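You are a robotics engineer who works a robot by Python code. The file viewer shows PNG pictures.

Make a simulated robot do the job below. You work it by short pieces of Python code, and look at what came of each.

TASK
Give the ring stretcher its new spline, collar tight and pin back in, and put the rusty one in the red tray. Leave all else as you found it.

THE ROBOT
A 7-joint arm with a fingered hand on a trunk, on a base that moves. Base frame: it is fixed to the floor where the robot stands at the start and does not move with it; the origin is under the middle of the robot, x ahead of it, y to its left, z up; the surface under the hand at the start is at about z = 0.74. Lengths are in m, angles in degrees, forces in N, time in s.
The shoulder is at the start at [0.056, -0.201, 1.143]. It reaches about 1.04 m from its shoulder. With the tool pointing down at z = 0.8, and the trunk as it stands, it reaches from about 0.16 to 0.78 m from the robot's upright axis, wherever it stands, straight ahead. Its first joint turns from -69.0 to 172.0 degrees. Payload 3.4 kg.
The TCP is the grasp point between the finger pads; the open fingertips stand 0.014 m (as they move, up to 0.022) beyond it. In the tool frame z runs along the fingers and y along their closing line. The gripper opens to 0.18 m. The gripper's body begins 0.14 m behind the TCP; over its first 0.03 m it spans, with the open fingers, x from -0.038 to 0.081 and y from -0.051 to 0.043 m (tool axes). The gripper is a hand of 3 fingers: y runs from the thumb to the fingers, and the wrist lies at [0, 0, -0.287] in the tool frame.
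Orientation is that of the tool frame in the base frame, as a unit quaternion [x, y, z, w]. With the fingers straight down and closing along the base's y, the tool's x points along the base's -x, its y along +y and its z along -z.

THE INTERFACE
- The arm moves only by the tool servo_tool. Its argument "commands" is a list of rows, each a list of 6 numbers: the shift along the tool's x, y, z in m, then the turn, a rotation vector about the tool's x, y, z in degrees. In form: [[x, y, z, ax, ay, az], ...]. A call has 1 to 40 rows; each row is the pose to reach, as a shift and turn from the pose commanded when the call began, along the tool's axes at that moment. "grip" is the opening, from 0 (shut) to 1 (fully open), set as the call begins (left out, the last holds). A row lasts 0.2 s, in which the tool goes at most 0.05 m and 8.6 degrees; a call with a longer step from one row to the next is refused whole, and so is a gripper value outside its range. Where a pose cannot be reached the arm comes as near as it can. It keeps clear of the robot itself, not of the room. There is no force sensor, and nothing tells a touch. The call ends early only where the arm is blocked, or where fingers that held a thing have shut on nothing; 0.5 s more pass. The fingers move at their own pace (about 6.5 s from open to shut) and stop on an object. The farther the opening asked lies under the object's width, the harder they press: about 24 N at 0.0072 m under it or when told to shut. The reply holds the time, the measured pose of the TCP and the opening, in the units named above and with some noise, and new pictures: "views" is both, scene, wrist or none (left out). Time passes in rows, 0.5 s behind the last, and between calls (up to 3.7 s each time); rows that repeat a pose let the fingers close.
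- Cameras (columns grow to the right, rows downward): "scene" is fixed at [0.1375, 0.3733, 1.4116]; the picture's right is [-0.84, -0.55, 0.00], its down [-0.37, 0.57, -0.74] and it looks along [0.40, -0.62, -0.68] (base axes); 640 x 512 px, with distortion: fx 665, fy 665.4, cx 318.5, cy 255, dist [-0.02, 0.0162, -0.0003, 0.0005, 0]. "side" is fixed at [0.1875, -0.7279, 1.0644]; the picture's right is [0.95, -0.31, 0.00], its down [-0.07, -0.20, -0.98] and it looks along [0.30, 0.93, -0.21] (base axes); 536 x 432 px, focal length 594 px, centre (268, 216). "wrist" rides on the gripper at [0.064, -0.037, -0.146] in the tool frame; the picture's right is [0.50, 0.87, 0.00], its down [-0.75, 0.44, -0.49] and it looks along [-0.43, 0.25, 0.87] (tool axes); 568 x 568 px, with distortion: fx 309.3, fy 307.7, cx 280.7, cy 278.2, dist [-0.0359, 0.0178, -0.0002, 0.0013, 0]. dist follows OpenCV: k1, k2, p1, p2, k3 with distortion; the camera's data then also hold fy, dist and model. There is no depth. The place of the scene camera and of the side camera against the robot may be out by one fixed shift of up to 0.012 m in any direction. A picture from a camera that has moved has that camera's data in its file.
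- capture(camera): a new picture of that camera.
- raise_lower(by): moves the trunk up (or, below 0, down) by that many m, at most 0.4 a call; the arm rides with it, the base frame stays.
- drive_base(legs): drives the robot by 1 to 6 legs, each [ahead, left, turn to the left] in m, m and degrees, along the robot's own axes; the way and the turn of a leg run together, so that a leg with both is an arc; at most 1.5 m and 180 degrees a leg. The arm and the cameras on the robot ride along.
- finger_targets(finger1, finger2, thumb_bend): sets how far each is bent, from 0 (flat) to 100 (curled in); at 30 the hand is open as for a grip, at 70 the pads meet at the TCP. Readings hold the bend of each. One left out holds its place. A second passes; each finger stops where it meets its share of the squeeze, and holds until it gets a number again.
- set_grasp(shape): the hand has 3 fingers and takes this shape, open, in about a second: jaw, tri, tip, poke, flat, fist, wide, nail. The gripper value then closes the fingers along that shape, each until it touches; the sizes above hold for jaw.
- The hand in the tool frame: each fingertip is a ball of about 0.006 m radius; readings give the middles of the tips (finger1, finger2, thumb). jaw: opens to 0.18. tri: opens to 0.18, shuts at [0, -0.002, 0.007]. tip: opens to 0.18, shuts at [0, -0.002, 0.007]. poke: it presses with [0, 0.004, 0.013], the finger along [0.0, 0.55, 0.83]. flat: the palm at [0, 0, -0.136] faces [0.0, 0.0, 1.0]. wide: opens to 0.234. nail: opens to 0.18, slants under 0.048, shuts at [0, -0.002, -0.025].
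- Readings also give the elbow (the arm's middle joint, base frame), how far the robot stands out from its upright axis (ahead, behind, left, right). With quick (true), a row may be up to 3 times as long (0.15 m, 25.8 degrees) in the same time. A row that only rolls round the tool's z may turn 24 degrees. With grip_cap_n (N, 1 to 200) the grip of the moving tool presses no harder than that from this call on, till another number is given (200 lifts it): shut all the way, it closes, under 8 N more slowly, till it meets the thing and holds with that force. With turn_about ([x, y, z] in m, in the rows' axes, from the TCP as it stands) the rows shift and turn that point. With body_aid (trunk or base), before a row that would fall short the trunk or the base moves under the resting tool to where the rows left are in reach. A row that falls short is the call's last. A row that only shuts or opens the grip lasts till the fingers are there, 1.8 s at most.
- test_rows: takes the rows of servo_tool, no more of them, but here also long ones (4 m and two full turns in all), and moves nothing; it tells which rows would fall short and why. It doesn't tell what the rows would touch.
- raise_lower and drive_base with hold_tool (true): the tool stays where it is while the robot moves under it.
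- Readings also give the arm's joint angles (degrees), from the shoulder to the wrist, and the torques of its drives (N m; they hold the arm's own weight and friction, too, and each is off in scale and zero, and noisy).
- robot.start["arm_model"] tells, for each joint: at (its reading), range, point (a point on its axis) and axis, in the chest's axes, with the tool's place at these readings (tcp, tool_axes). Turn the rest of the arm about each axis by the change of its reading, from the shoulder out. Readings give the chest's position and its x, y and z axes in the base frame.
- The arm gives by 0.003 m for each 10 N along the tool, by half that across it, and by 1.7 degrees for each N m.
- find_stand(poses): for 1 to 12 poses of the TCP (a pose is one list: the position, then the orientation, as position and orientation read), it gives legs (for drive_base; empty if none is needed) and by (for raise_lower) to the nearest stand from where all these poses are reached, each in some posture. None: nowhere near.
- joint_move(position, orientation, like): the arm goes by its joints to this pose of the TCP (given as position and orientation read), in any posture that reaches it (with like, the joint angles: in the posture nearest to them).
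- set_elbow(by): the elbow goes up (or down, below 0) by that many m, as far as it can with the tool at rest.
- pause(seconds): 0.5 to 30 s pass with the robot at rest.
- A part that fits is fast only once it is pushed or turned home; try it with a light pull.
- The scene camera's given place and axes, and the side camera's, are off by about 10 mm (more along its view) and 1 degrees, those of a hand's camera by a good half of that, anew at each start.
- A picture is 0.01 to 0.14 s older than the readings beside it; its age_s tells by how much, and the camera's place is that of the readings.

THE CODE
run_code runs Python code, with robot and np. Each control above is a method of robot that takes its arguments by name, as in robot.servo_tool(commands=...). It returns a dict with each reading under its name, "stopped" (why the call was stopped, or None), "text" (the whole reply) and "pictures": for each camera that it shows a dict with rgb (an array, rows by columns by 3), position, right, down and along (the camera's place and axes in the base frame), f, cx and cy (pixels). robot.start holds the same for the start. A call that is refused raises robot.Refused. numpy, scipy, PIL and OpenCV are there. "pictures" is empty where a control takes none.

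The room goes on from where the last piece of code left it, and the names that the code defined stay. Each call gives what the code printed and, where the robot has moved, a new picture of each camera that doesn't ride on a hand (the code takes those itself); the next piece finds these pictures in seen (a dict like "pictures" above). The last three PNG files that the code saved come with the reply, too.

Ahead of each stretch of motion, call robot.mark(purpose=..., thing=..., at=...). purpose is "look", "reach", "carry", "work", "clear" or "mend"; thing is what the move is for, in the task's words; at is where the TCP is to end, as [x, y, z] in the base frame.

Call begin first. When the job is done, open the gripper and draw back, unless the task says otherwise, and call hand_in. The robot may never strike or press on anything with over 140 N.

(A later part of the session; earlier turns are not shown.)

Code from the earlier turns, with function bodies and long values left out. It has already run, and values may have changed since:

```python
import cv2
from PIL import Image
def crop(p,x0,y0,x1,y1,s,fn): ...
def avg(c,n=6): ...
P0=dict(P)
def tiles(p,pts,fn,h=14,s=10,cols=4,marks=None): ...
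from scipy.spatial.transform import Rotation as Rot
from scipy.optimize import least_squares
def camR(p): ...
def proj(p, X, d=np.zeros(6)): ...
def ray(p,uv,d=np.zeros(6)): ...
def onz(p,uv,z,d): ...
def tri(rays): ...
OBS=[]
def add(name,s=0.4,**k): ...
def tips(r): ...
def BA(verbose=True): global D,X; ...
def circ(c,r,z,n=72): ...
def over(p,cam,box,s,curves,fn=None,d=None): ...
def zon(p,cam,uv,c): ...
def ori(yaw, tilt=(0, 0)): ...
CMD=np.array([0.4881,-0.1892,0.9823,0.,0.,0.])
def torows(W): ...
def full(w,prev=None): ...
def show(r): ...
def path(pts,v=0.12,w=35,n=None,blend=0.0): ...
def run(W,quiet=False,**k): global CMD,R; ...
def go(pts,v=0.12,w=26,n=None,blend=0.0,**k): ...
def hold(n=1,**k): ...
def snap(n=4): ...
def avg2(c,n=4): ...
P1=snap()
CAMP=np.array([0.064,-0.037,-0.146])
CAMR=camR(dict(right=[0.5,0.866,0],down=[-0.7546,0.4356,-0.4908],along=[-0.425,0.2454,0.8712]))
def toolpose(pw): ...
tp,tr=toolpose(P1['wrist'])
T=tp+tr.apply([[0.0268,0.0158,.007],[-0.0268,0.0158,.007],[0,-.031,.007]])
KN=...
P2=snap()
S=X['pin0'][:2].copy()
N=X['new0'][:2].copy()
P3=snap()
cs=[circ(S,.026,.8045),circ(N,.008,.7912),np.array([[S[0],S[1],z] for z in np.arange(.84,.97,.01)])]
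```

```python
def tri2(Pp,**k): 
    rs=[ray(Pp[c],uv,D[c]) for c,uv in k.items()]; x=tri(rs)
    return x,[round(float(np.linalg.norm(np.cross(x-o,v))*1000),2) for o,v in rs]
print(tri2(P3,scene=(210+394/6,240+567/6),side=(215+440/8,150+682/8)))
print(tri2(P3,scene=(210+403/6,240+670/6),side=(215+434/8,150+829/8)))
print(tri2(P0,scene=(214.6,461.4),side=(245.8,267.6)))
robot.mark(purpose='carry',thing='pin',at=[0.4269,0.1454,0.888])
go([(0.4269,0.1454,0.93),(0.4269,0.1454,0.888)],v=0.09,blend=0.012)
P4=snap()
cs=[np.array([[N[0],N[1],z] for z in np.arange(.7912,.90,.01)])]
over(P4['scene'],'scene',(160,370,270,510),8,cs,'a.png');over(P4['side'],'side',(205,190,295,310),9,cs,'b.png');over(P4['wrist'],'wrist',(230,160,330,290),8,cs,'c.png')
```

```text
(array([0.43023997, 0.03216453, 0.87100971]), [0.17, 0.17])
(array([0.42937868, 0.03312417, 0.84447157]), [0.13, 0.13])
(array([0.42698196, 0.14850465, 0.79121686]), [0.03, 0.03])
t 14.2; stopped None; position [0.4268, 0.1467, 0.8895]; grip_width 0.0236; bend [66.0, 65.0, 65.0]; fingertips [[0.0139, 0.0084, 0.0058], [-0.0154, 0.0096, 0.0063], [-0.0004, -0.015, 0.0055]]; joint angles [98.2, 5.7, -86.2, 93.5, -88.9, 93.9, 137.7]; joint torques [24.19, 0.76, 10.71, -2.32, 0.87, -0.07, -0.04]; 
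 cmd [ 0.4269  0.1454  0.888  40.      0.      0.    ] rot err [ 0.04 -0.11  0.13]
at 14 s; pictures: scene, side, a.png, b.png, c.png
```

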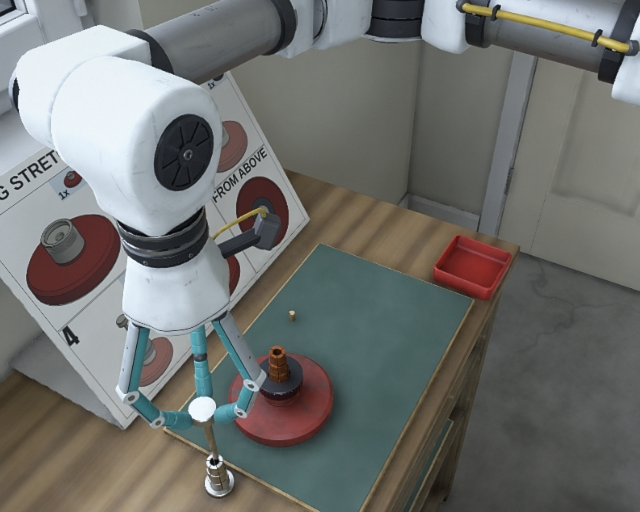

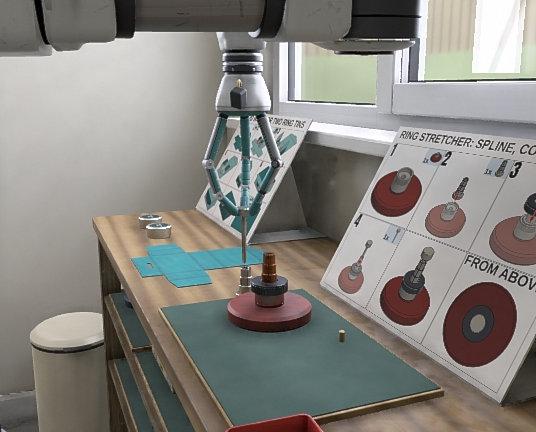

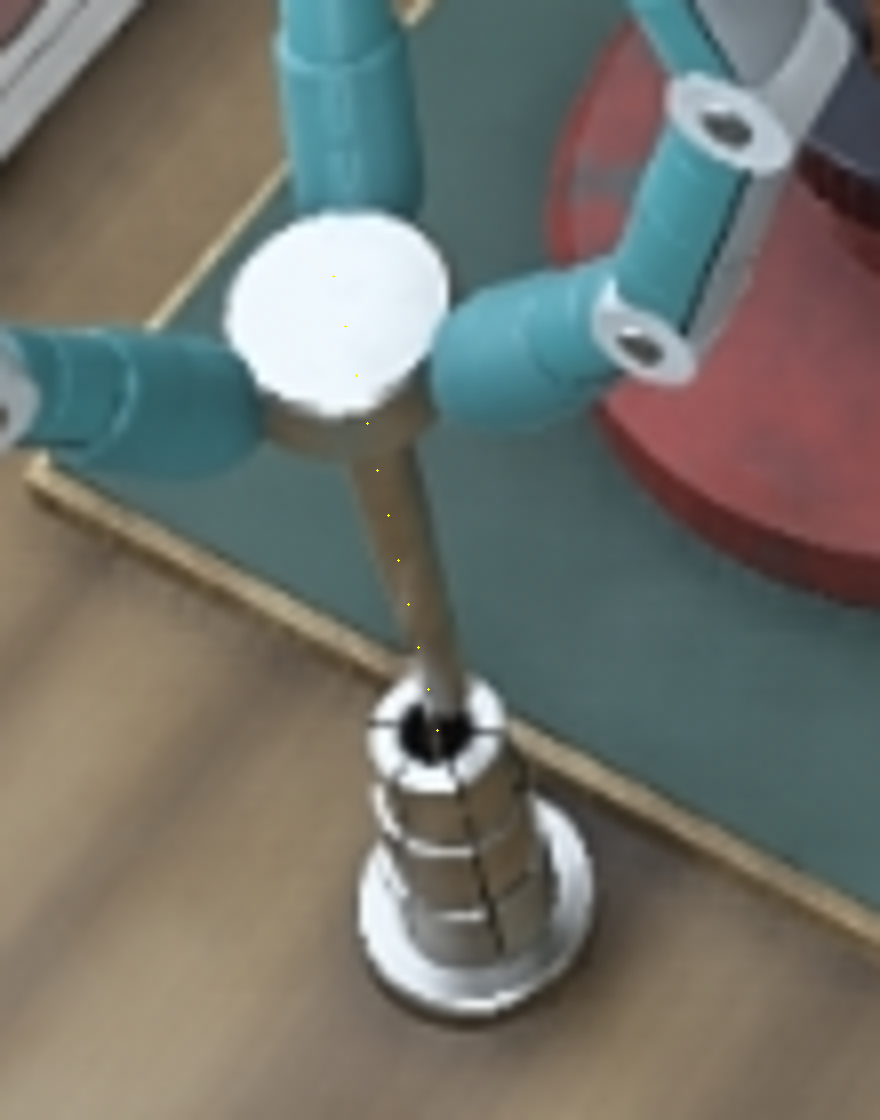

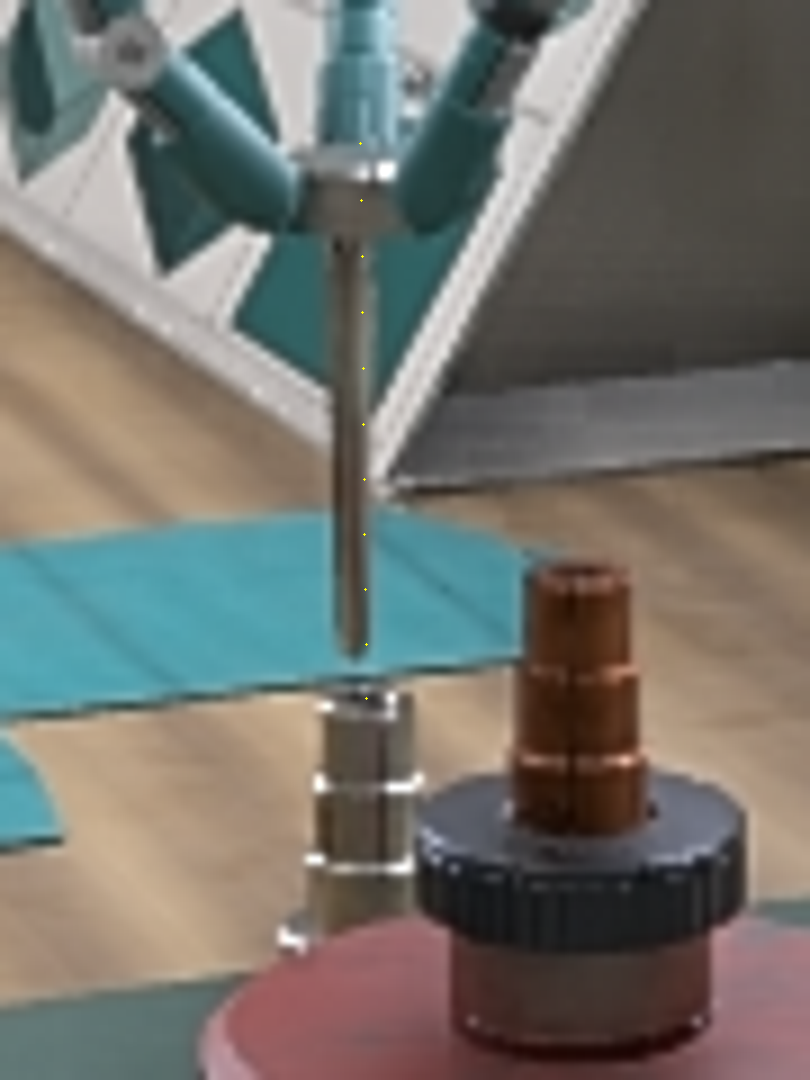

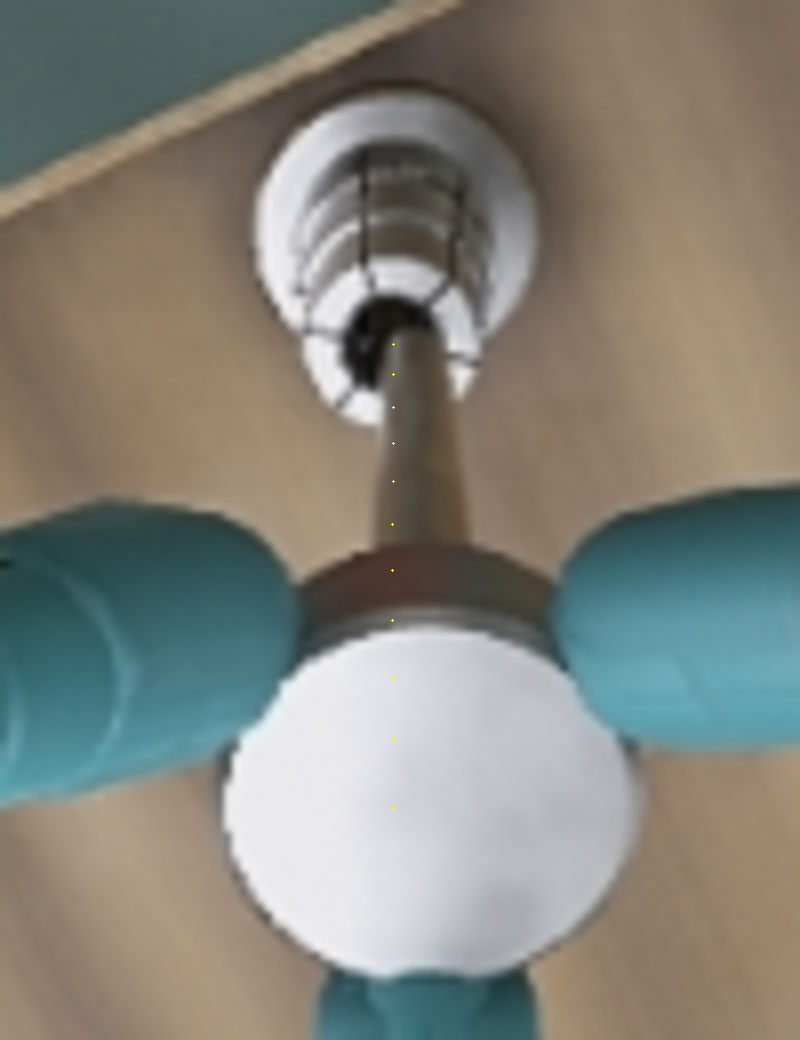

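```python
def lat(Pp,**k):
    # xy from vertical planes through each ray
    A=[];b=[]
    for c,uv in k.items():
        o,v=ray(Pp[c],uv,D[c]); n=np.array([-v[1],v[0]]); n/=np.linalg.norm(n); A.append(n); b.append(n@o[:2])
    return np.linalg.lstsq(np.array(A),np.array(b),rcond=None)[0]
print('tip',lat(P4,scene=(160+438/8,370+670/8),side=(205+352/9,190+640/9))-N, tri2(P4,scene=(160+446/8,370+706/8),side=(205+352/9,190+657/9)))
print('head',tri2(P4,scene=(160+338/8,370+311/8),side=(205+350/9,190+162/9)))
print('wrist tip',onz(P4['wrist'],(230+414/8,160+356/8),0.799,D['wrist'])-onz(P4['wrist'],(230+391/8,160+344/8),0.7912,D['wrist']))
```

```text
tip [-0.00259426 -0.00008442] (array([0.42434991, 0.14822266, 0.79923148]), [0.14, 0.14])
head (array([0.4253464 , 0.15017327, 0.8877371 ]), [0.03, 0.03])
wrist tip [-0.00239566 -0.00029337  0.0078    ]
at 14 s; pictures: none, as the robot has not moved
```

```python
robot.mark(purpose='carry',thing='pin',at=[0.429,0.1447,0.833])
go([(0.4293,0.1453,0.885),(0.4293,0.1452,0.872)],v=0.025,blend=0.001)
P5=snap()
over(P5['scene'],'scene',(160,380,270,510),6,cs,'a.png');over(P5['side'],'side',(205,200,295,310),8,cs,'b.png');over(P5['wrist'],'wrist',(230,160,330,290),6,cs,'c.png')
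```

```text
t 15.9; stopped None; position [0.4287, 0.1465, 0.8737]; grip_width 0.0217; bend [66.0, 65.0, 66.0]; fingertips [[0.0118, 0.0095, 0.0059], [-0.016, 0.0094, 0.0068], [0.0004, -0.0154, 0.0069]]; joint angles [97.0, 5.8, -87.2, 93.3, -90.2, 92.8, 137.3]; joint torques [24.24, 0.88, 10.71, -2.08, 0.97, -0.16, -0.03]; 
 cmd [ 0.4293  0.1452  0.872  40.      0.      0.    ] rot err [-0.07 -0.15  0.13]
at 16 s; pictures: scene, side, a.png, b.png, c.png
```

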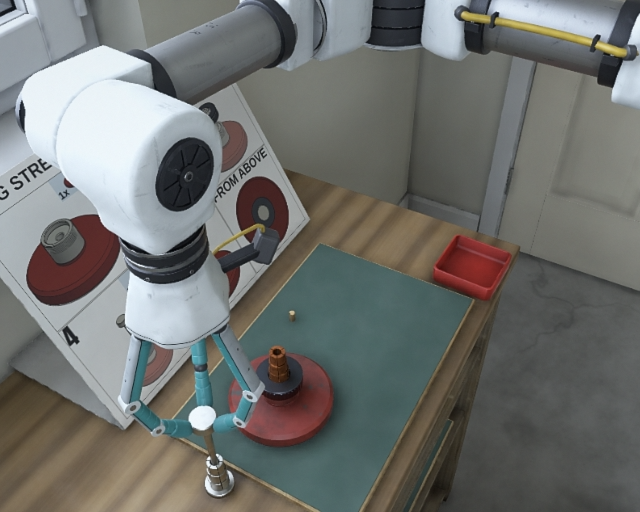

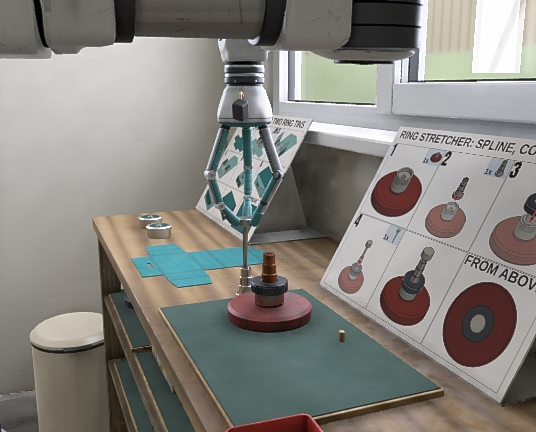

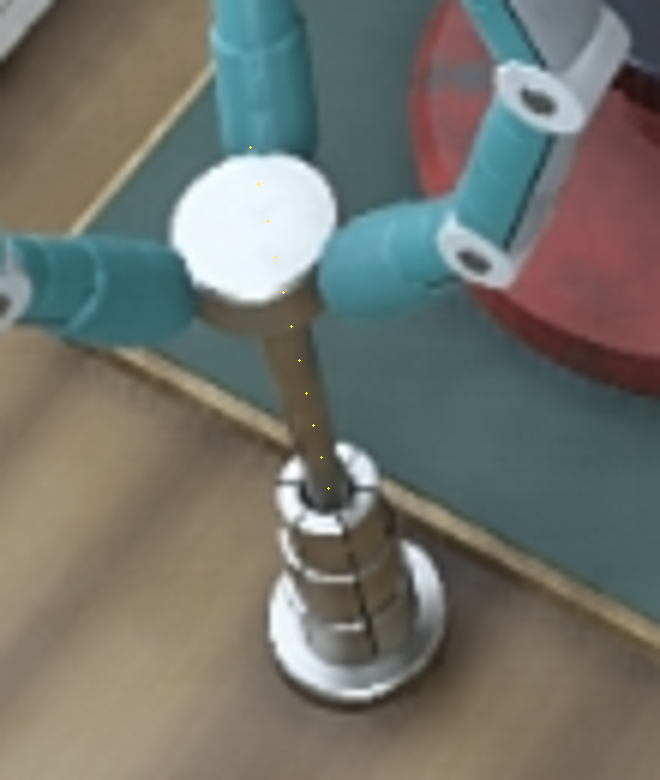

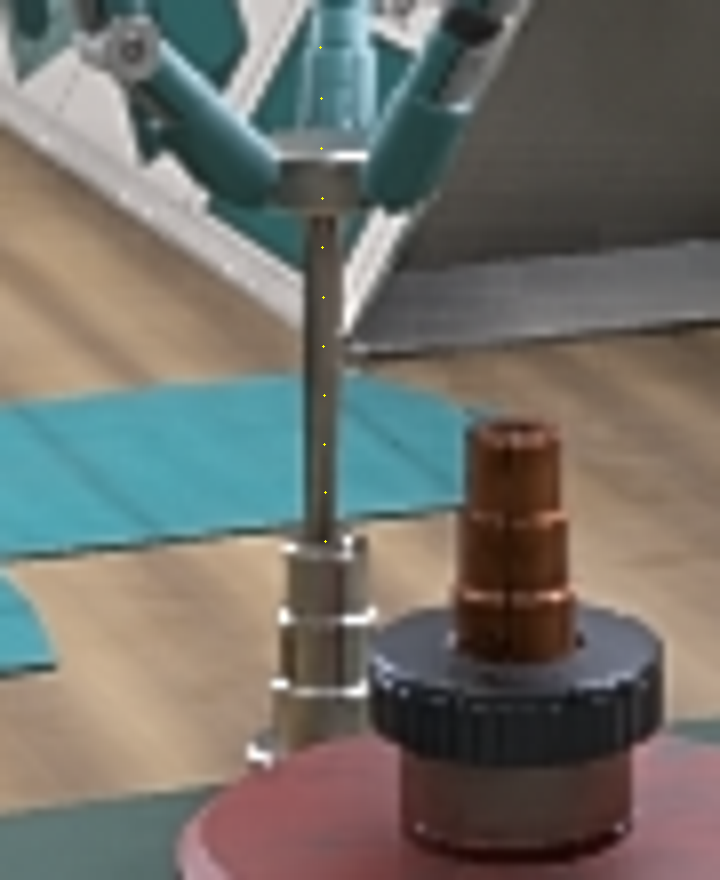

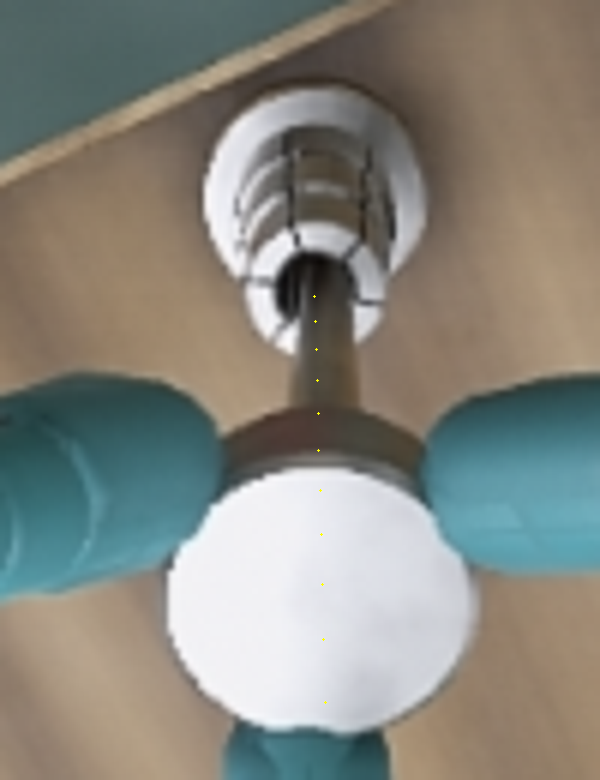

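```python
go([(0.4296,0.1440,0.833)],v=0.035)
P5=snap()
over(P5['scene'],'scene',(160,380,270,510),6,cs,'a.png');over(P5['side'],'side',(205,200,295,310),8,cs,'b.png');over(P5['wrist'],'wrist',(230,160,330,290),6,cs,'c.png')
```

```text
t 18.3; stopped None; position [0.428, 0.1449, 0.8336]; grip_width 0.0225; bend [66.0, 65.0, 66.0]; fingertips [[0.0145, 0.0081, 0.0058], [-0.0157, 0.0106, 0.0074], [0.0004, -0.0154, 0.0069]]; joint angles [94.1, 6.1, -89.7, 93.6, -93.3, 90.2, 137.2]; joint torques [24.08, 0.98, 10.59, -1.62, 0.98, -0.03, 0.03]; 
 cmd [ 0.4296  0.144   0.833  40.      0.      0.    ] rot err [-0.07 -0.15  0.13]
at 18 s; pictures: scene, side, a.png, b.png, c.png
```

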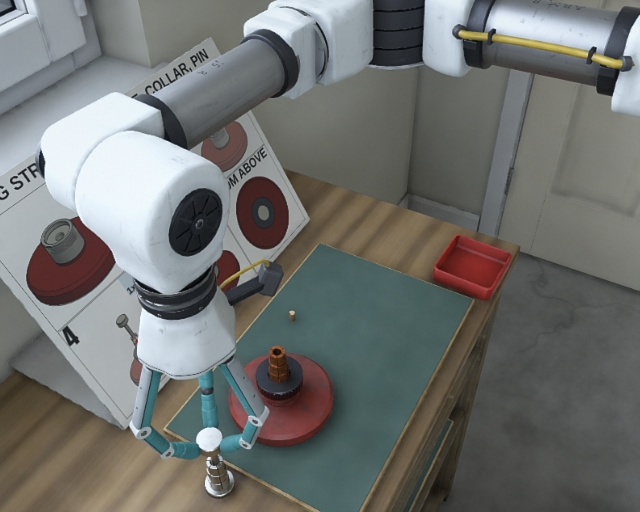

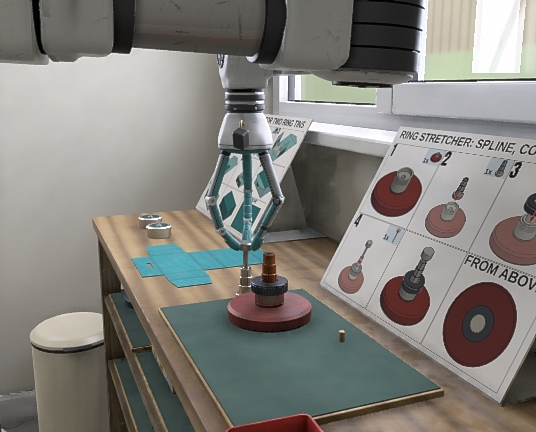

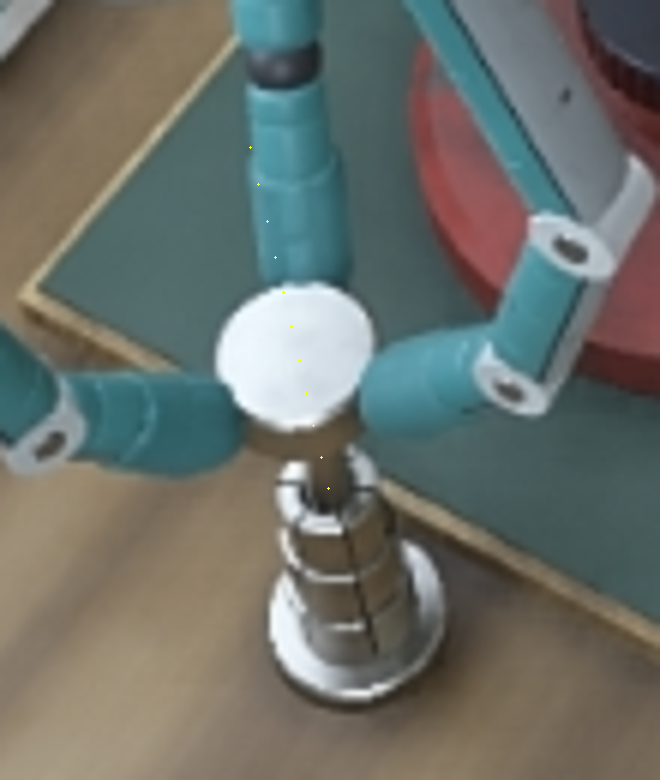

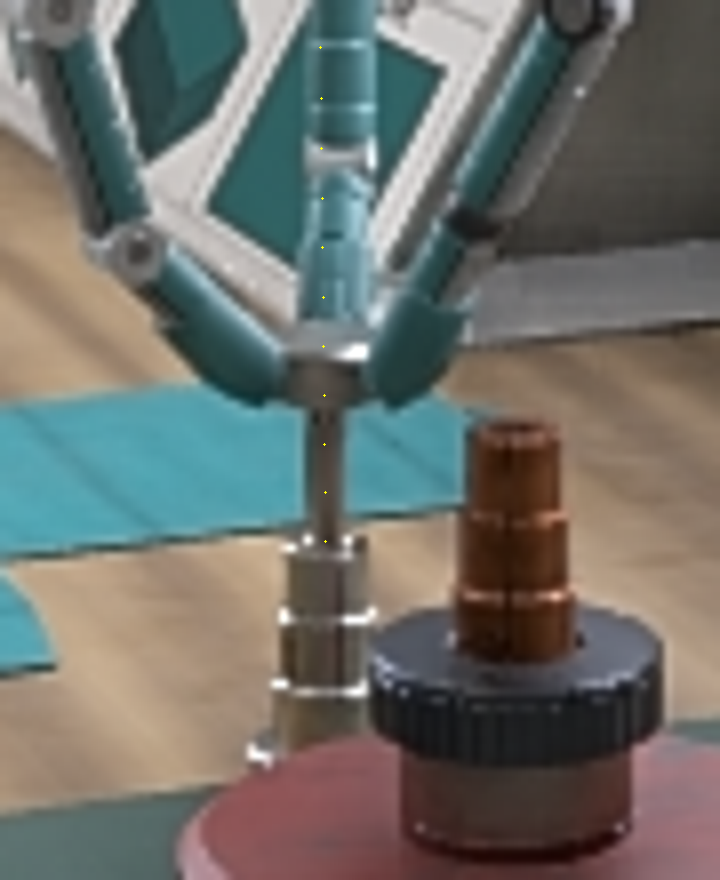

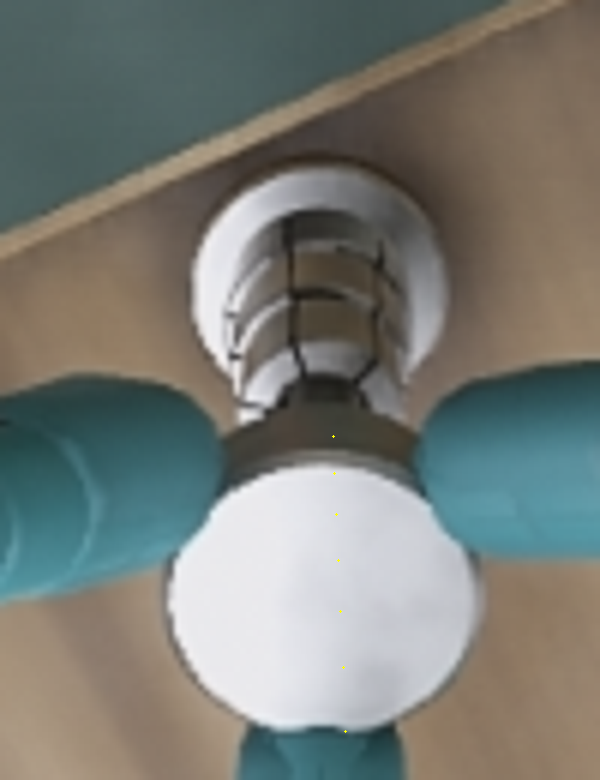

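```python
PARK=CMD.copy()
robot.mark(purpose='clear',thing='pin',at=[0.4296,0.144,0.875])
hold(2,grip=0.40,quiet=True); print(R['grip_width'],R['t'])
robot.mark(purpose='reach',thing='collar',at=[0.4306,0.0312,0.8035])
go([(0.4296,0.144,0.882,36),(0.4306,0.0312,0.882,12),(0.4306,0.0312,0.8035,8)],v=0.10,blend=0.012)
P6=snap()
print(toolpose(P6['wrist'])[0])
S=np.array([0.4294,0.0332])
cs=[circ(S,.026,.8045),circ(S,.026,.7915),tips(R),np.array([[N[0],N[1],z] for z in np.arange(.7912,.84,.01)])]
over(P6['scene'],'scene',(180,310,350,510),5,cs,'a.png');over(P6['side'],'side',(215,225,335,340),8,cs,'b.png');over(P6['wrist'],'wrist',(150,130,410,390),4,cs,'c.png')
```

```text
0.0717 20.0
t 24.2; stopped None; position [0.43, 0.032, 0.8046]; grip_width 0.0717; bend [54.0, 54.0, 54.0]; fingertips [[0.0376, 0.0209, 0.0068], [-0.037, 0.0213, 0.0074], [0.0003, -0.0418, 0.0063]]; joint angles [91.6, 23.0, -91.2, 106.4, -95.8, 88.4, 165.3]; joint torques [23.97, 1.84, 9.8, -1.42, 0.89, -0.11, 0.0]; 
 cmd [0.4306 0.0312 0.8035 8.     0.     0.    ] rot err [0.11 0.01 0.26]
[0.42998328 0.03169683 0.80357258]
at 24 s; pictures: scene, side, a.png, b.png, c.png
```

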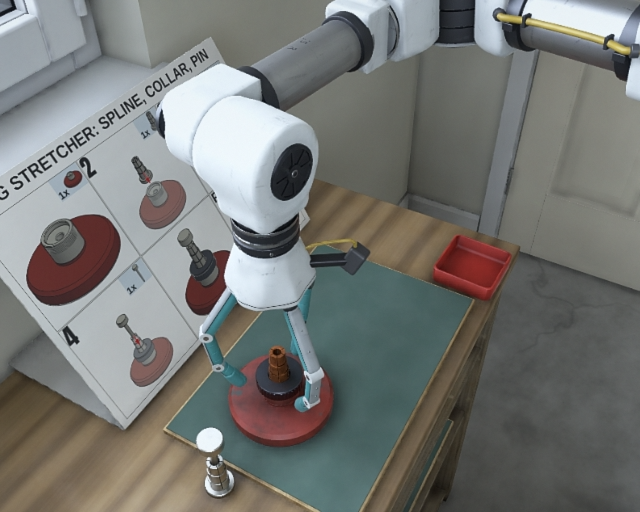

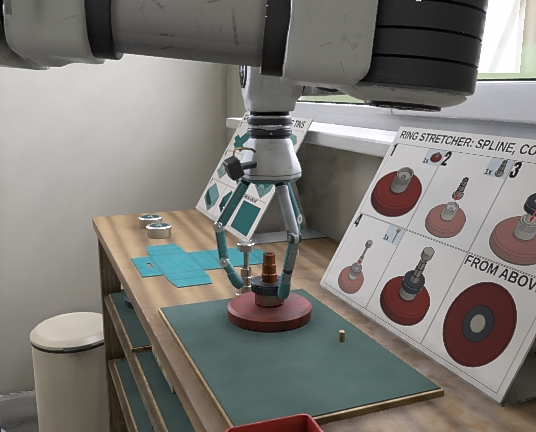

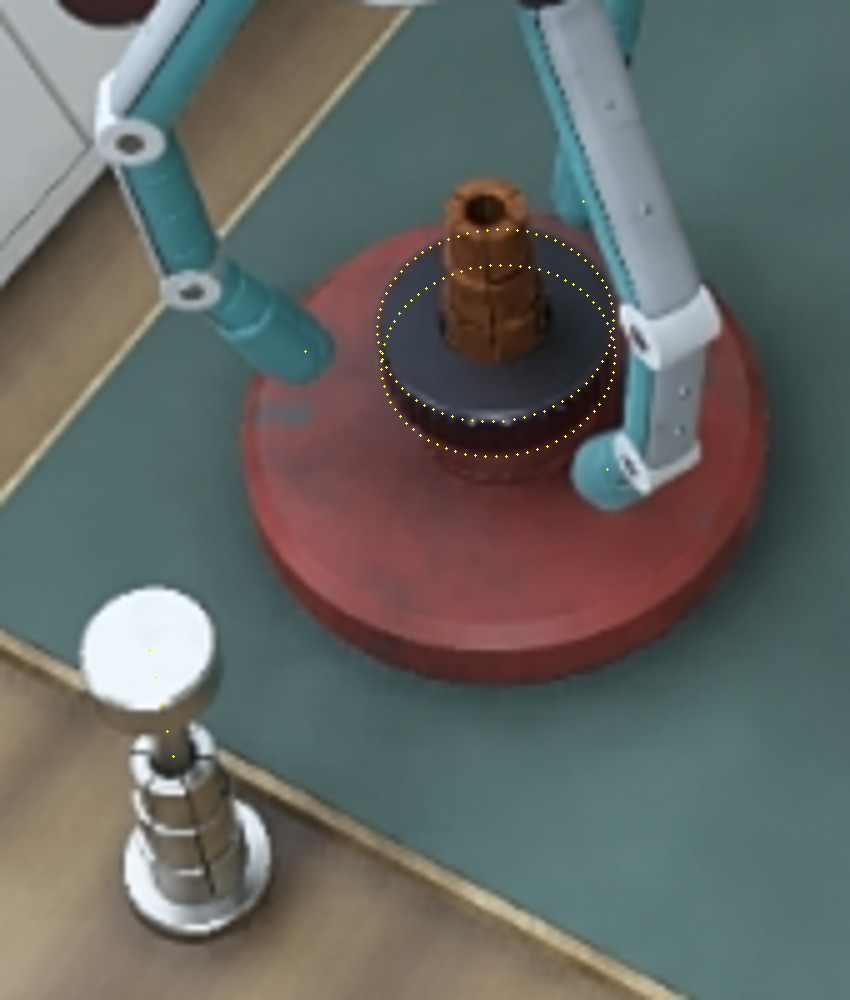

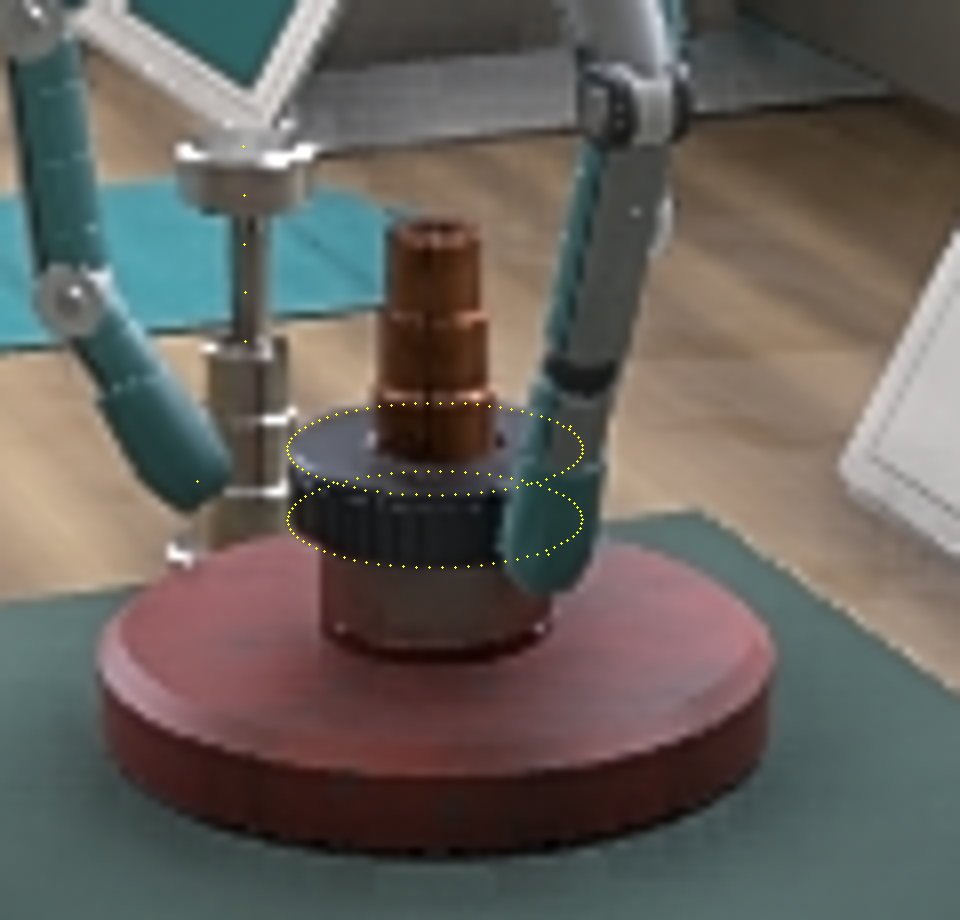

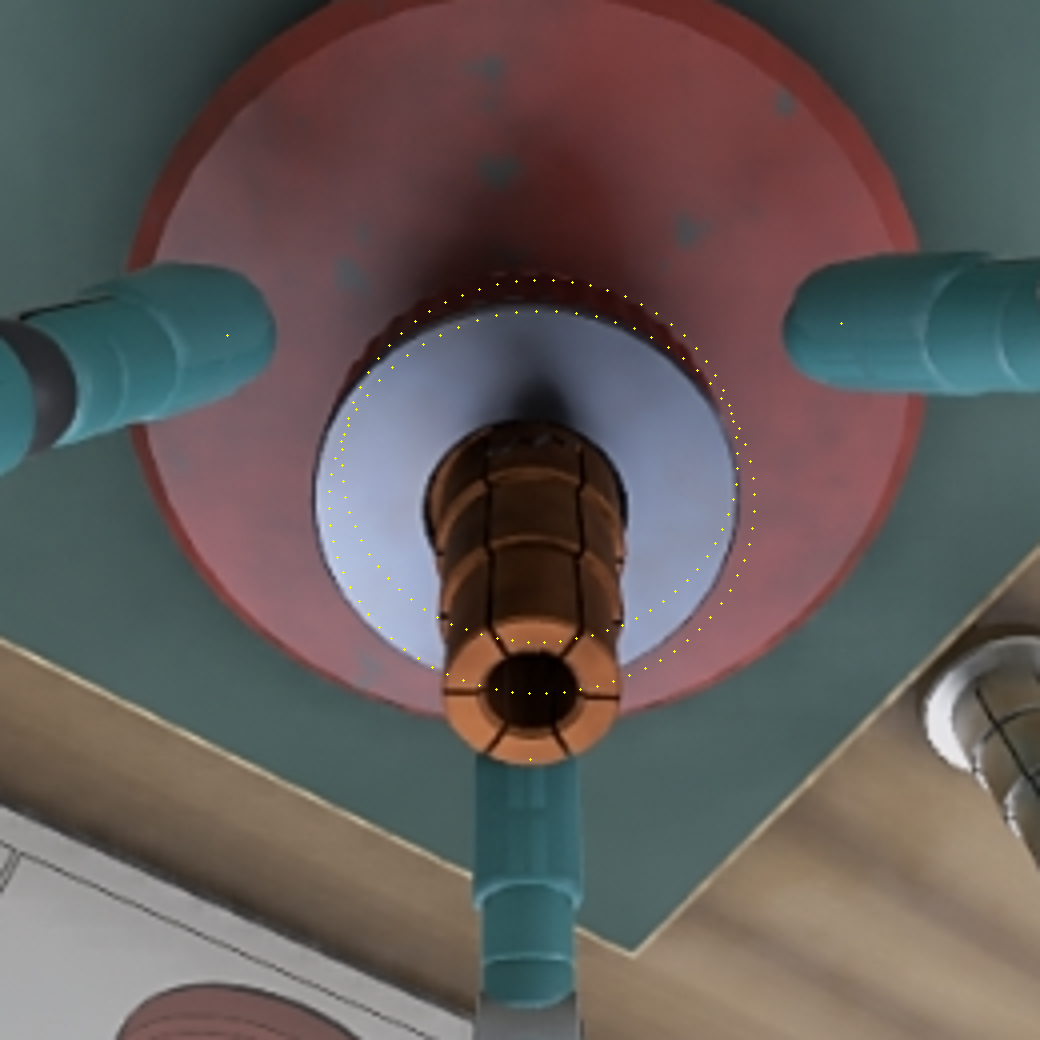

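```python
def intool(pw):
    q=dict(pw); q['position']=CAMP; q['right'],q['down'],q['along']=CAMR; return q
def fitcirc(p,cam,pts,r,x0,fixz=None,freer=False):
    def f(x):
        z=x[2] if fixz is None else fixz
        rr=x[3] if freer else r
        return [np.linalg.norm(onz(p,uv,z,D[cam])[:2]-x[:2])-rr for uv in pts]
    s=least_squares(f,np.r_[x0,r]); return np.round(s.x,4),np.round(np.array(s.fun)*1000,2)
pts=[(150+u/4,130+v/4) for u,v in [(313,498),(739,498),(526,300),(375,362),(680,360),(400,645),(660,640)]]
print(fitcirc(intool(P6['wrist']),'wrist',pts,.026,[0,0,0]))
robot.mark(purpose='reach',thing='collar',at=[0.4306,0.0312,0.8035])
hold(1,grip=0,grip_cap_n=200)
P7=snap()
cs=[circ([0,0],.026,0.0),np.array(R['fingertips'])]
over(intool(P7['wrist']),'wrist',(150,130,410,390),4,cs,'c.png');over(P7['side'],'side',(215,225,335,340),8,[],'b.png')
```

```text
(array([ 0.0001, -0.0005,  0.0003,  0.026 ]), array([ 0.24,  0.07,  0.09, -0.23, -0.05, -0.1 , -0.02]))
t 25.8; stopped None; position [0.4306, 0.0308, 0.8033]; grip_width 0.0478; bend [60.0, 60.0, 59.0]; fingertips [[0.0243, 0.015, 0.0074], [-0.0247, 0.0159, 0.0067], [0.0007, -0.0274, 0.0064]]; joint angles [91.5, 23.1, -91.2, 106.5, -95.9, 88.4, 165.3]; joint torques [23.72, 0.49, 11.03, -1.33, 1.0, -0.75, -0.01]; 
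 cmd [0.4306 0.0312 0.8035 8.     0.     0.    ] rot err [-0.01  0.11  0.26]
at 26 s; pictures: scene, side, c.png, b.png
```

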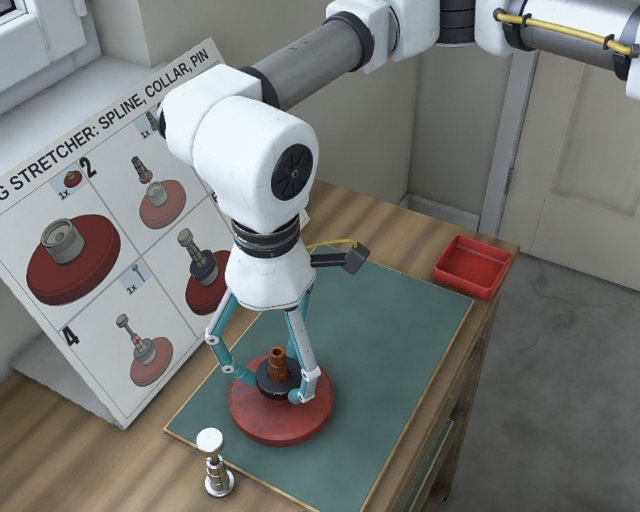

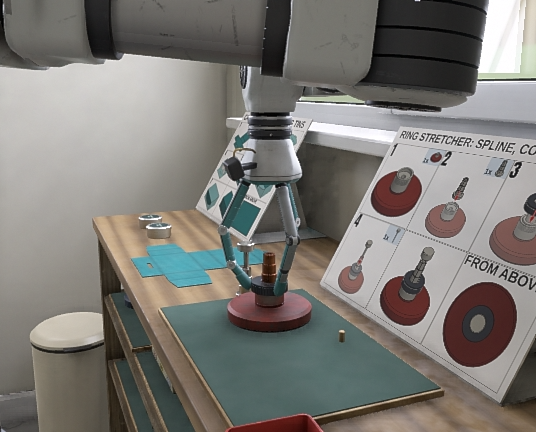

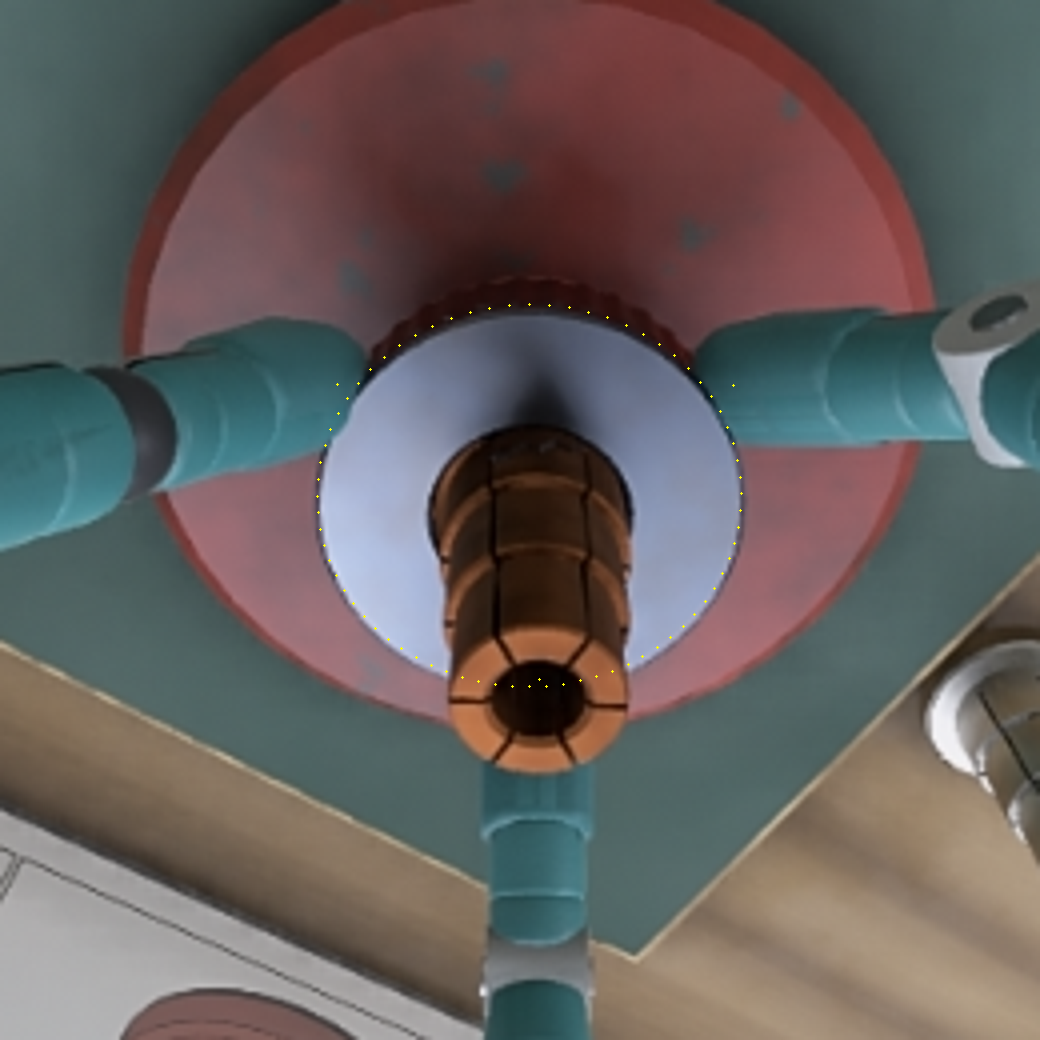

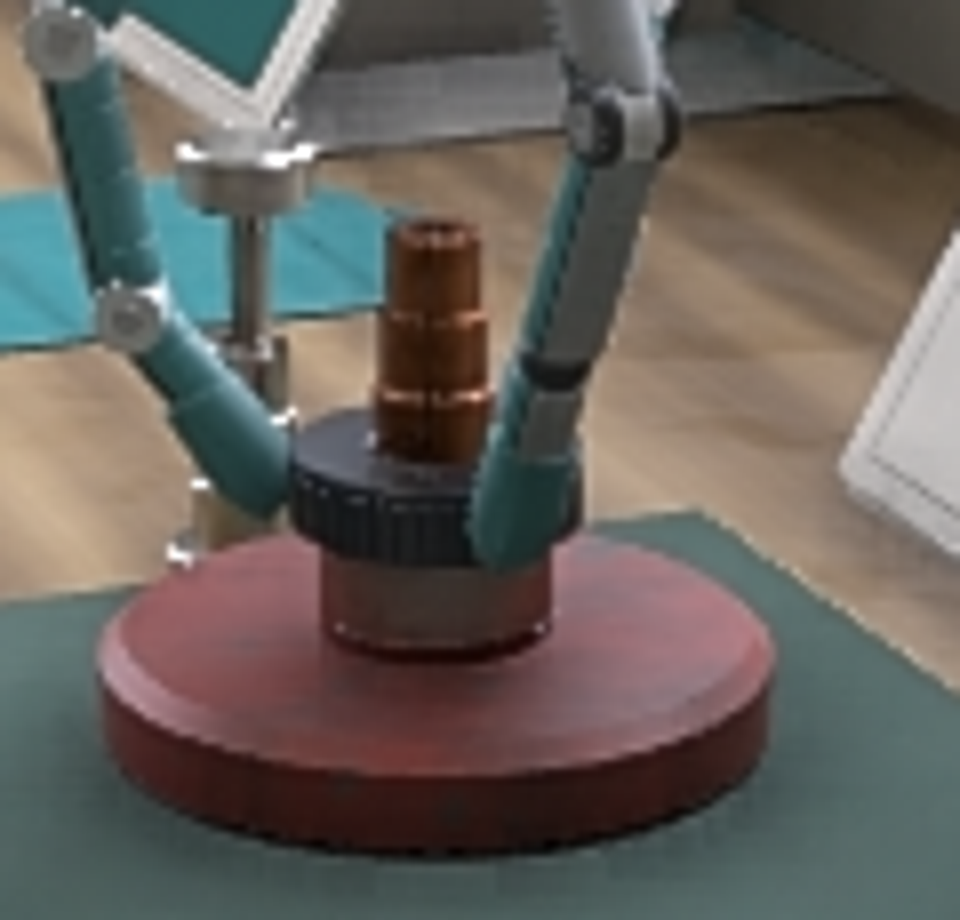

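```python
def topview(p,cam,c,z,half=0.07,n=560):
    g=np.linspace(-half,half,n); xx,yy=np.meshgrid(g,-g)
    uv=proj(p,np.c_[c[0]+xx.ravel(),c[1]+yy.ravel(),np.full(n*n,z)],D[cam])-0.5
    return cv2.remap(p['rgb'],uv[:,0].reshape(n,n).astype('f4'),uv[:,1].reshape(n,n).astype('f4'),cv2.INTER_CUBIC)
def pair(ps,box,s,fn):
    ims=[np.array(Image.fromarray(p['rgb']).crop(box).resize((int((box[2]-box[0])*s),int((box[3]-box[1])*s)),Image.BICUBIC)) for p in ps]
    Image.fromarray(np.hstack(ims)).save(fn)
def chk(Pn,Pw):
    Image.fromarray(np.hstack([topview(q['scene'],'scene',S,.770) for q in (P0,Pn)])).save('a.png')
    pair([P0['side'],Pn['side']],(240,255,300,320),9,'b.png')
    pair([Pw['wrist'],Pn['wrist']],(180,130,385,340),3,'c.png')
robot.mark(purpose='work',thing='collar',at=[0.4306,0.0312,0.8035])
go([(0.4306,0.0312,0.8035,28)],w=30)
P8=snap(); chk(P8,P7)
```

```text
t 27.2; stopped None; position [0.4307, 0.0308, 0.8032]; grip_width 0.0481; bend [60.0, 60.0, 59.0]; fingertips [[0.0235, 0.0149, 0.0072], [-0.0247, 0.0159, 0.0067], [0.0007, -0.0274, 0.0064]]; joint angles [91.8, 23.1, -91.5, 106.5, -95.6, 88.0, 145.8]; joint torques [22.89, -0.15, 10.89, -1.27, 1.11, -0.84, -0.13]; 
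 cmd [ 0.4306  0.0312  0.8035 28.      0.      0.    ] rot err [ 0.19  0.17 -0.34]
at 27 s; pictures: scene, side, a.png, b.png, c.png
```

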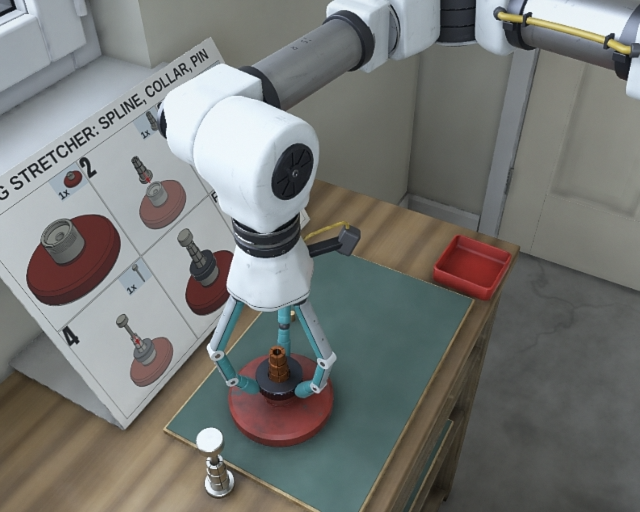

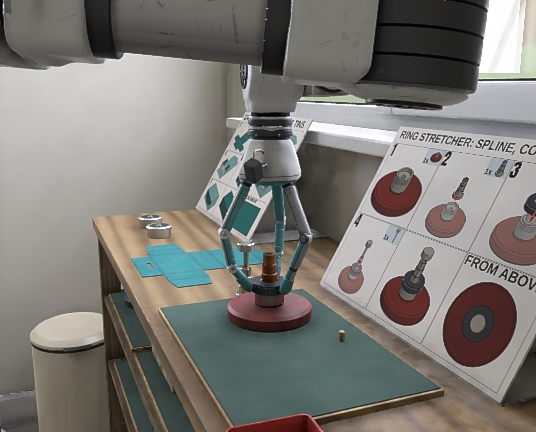

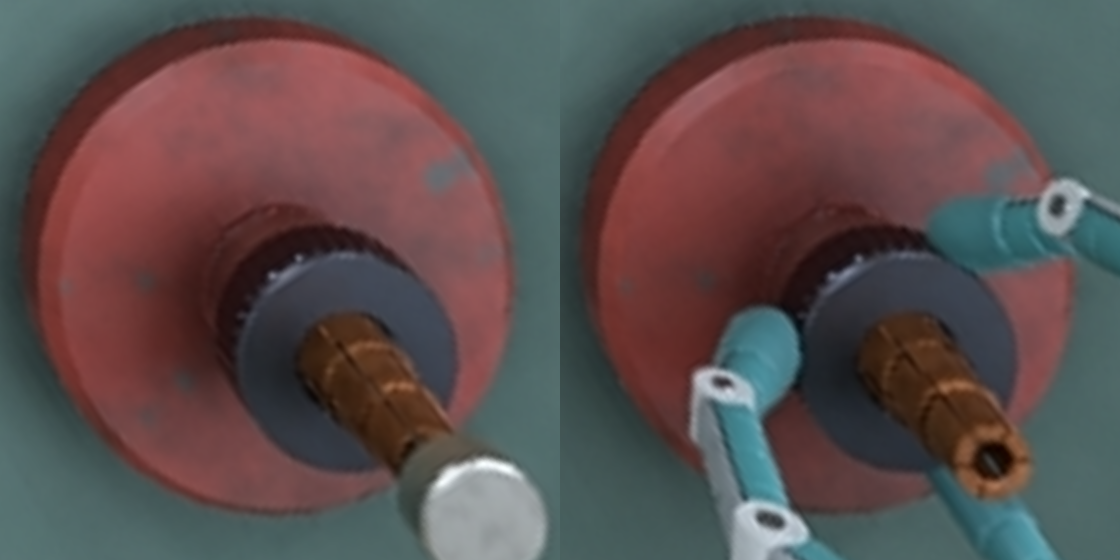

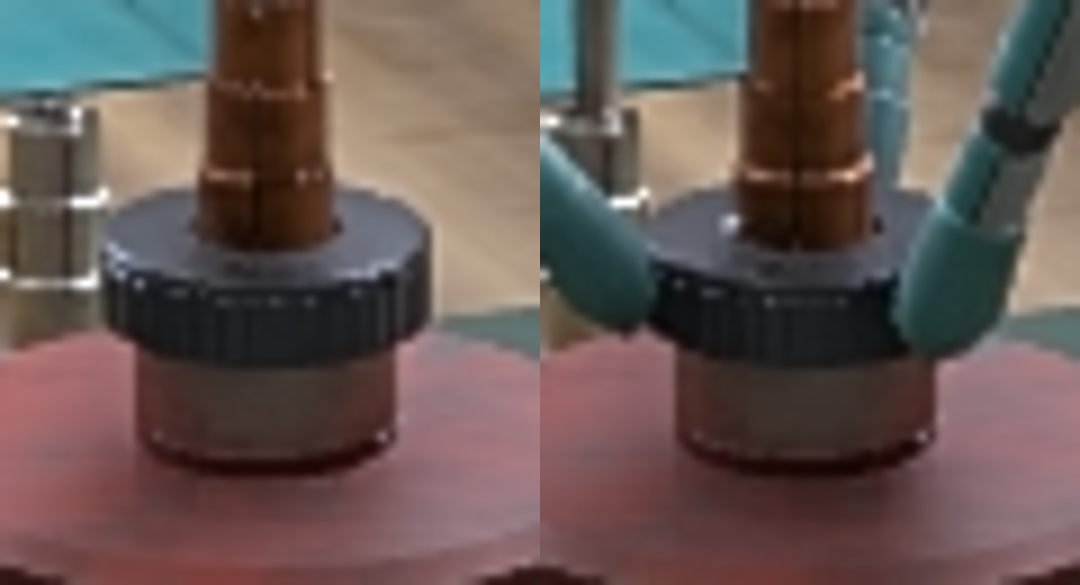

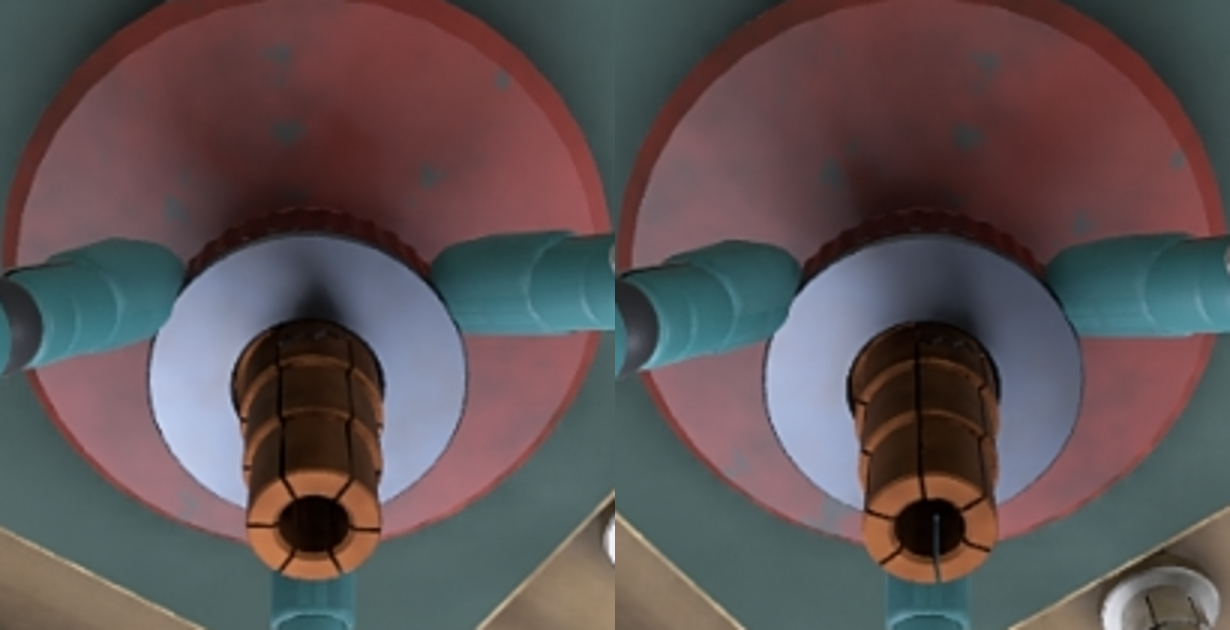

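```python
robot.mark(purpose='work',thing='collar',at=[0.4306,0.0312,0.8048])
go([(0.4306,0.0312,0.8048,160)],w=80)
P9=snap(); chk(P9,P7)
def prof(p,x0=262,x1=278,y0=280,y1=305): return p['rgb'][y0:y1,x0:x1].astype(float).mean((1,2))
for q in (P0,P8,P9): print(np.round(prof(q['side'])))
```

```text
t 30.3; stopped None; position [0.4308, 0.0324, 0.8056]; grip_width 0.048; bend [60.0, 60.0, 59.0]; fingertips [[0.0243, 0.0147, 0.0062], [-0.0254, 0.0153, 0.0072], [0.0001, -0.029, 0.0057]]; joint angles [94.8, 22.6, -95.0, 106.3, -93.8, 85.3, 13.7]; joint torques [23.54, -0.36, 10.44, -0.29, 1.92, -0.22, -0.01]; 
 cmd [  0.4306   0.0312   0.8048 160.       0.       0.    ] rot err [-0.21  0.15  0.19]
[36. 38. 50. 75. 69. 65. 61. 33. 43. 31. 31. 31. 31. 31. 30. 33. 52. 53.
 54. 55. 54. 54. 53. 50. 49.]
[31. 36. 47. 67. 61. 64. 55. 27. 37. 27. 27. 28. 28. 28. 27. 32. 48. 50.
 51. 51. 50. 51. 49. 46. 45.]
[34. 41. 61. 72. 66. 65. 33. 29. 29. 28. 28. 28. 28. 27. 26. 40. 49. 50.
 51. 51. 51. 51. 49. 46. 45.]
at 30 s; pictures: scene, side, a.png, b.png, c.png
```

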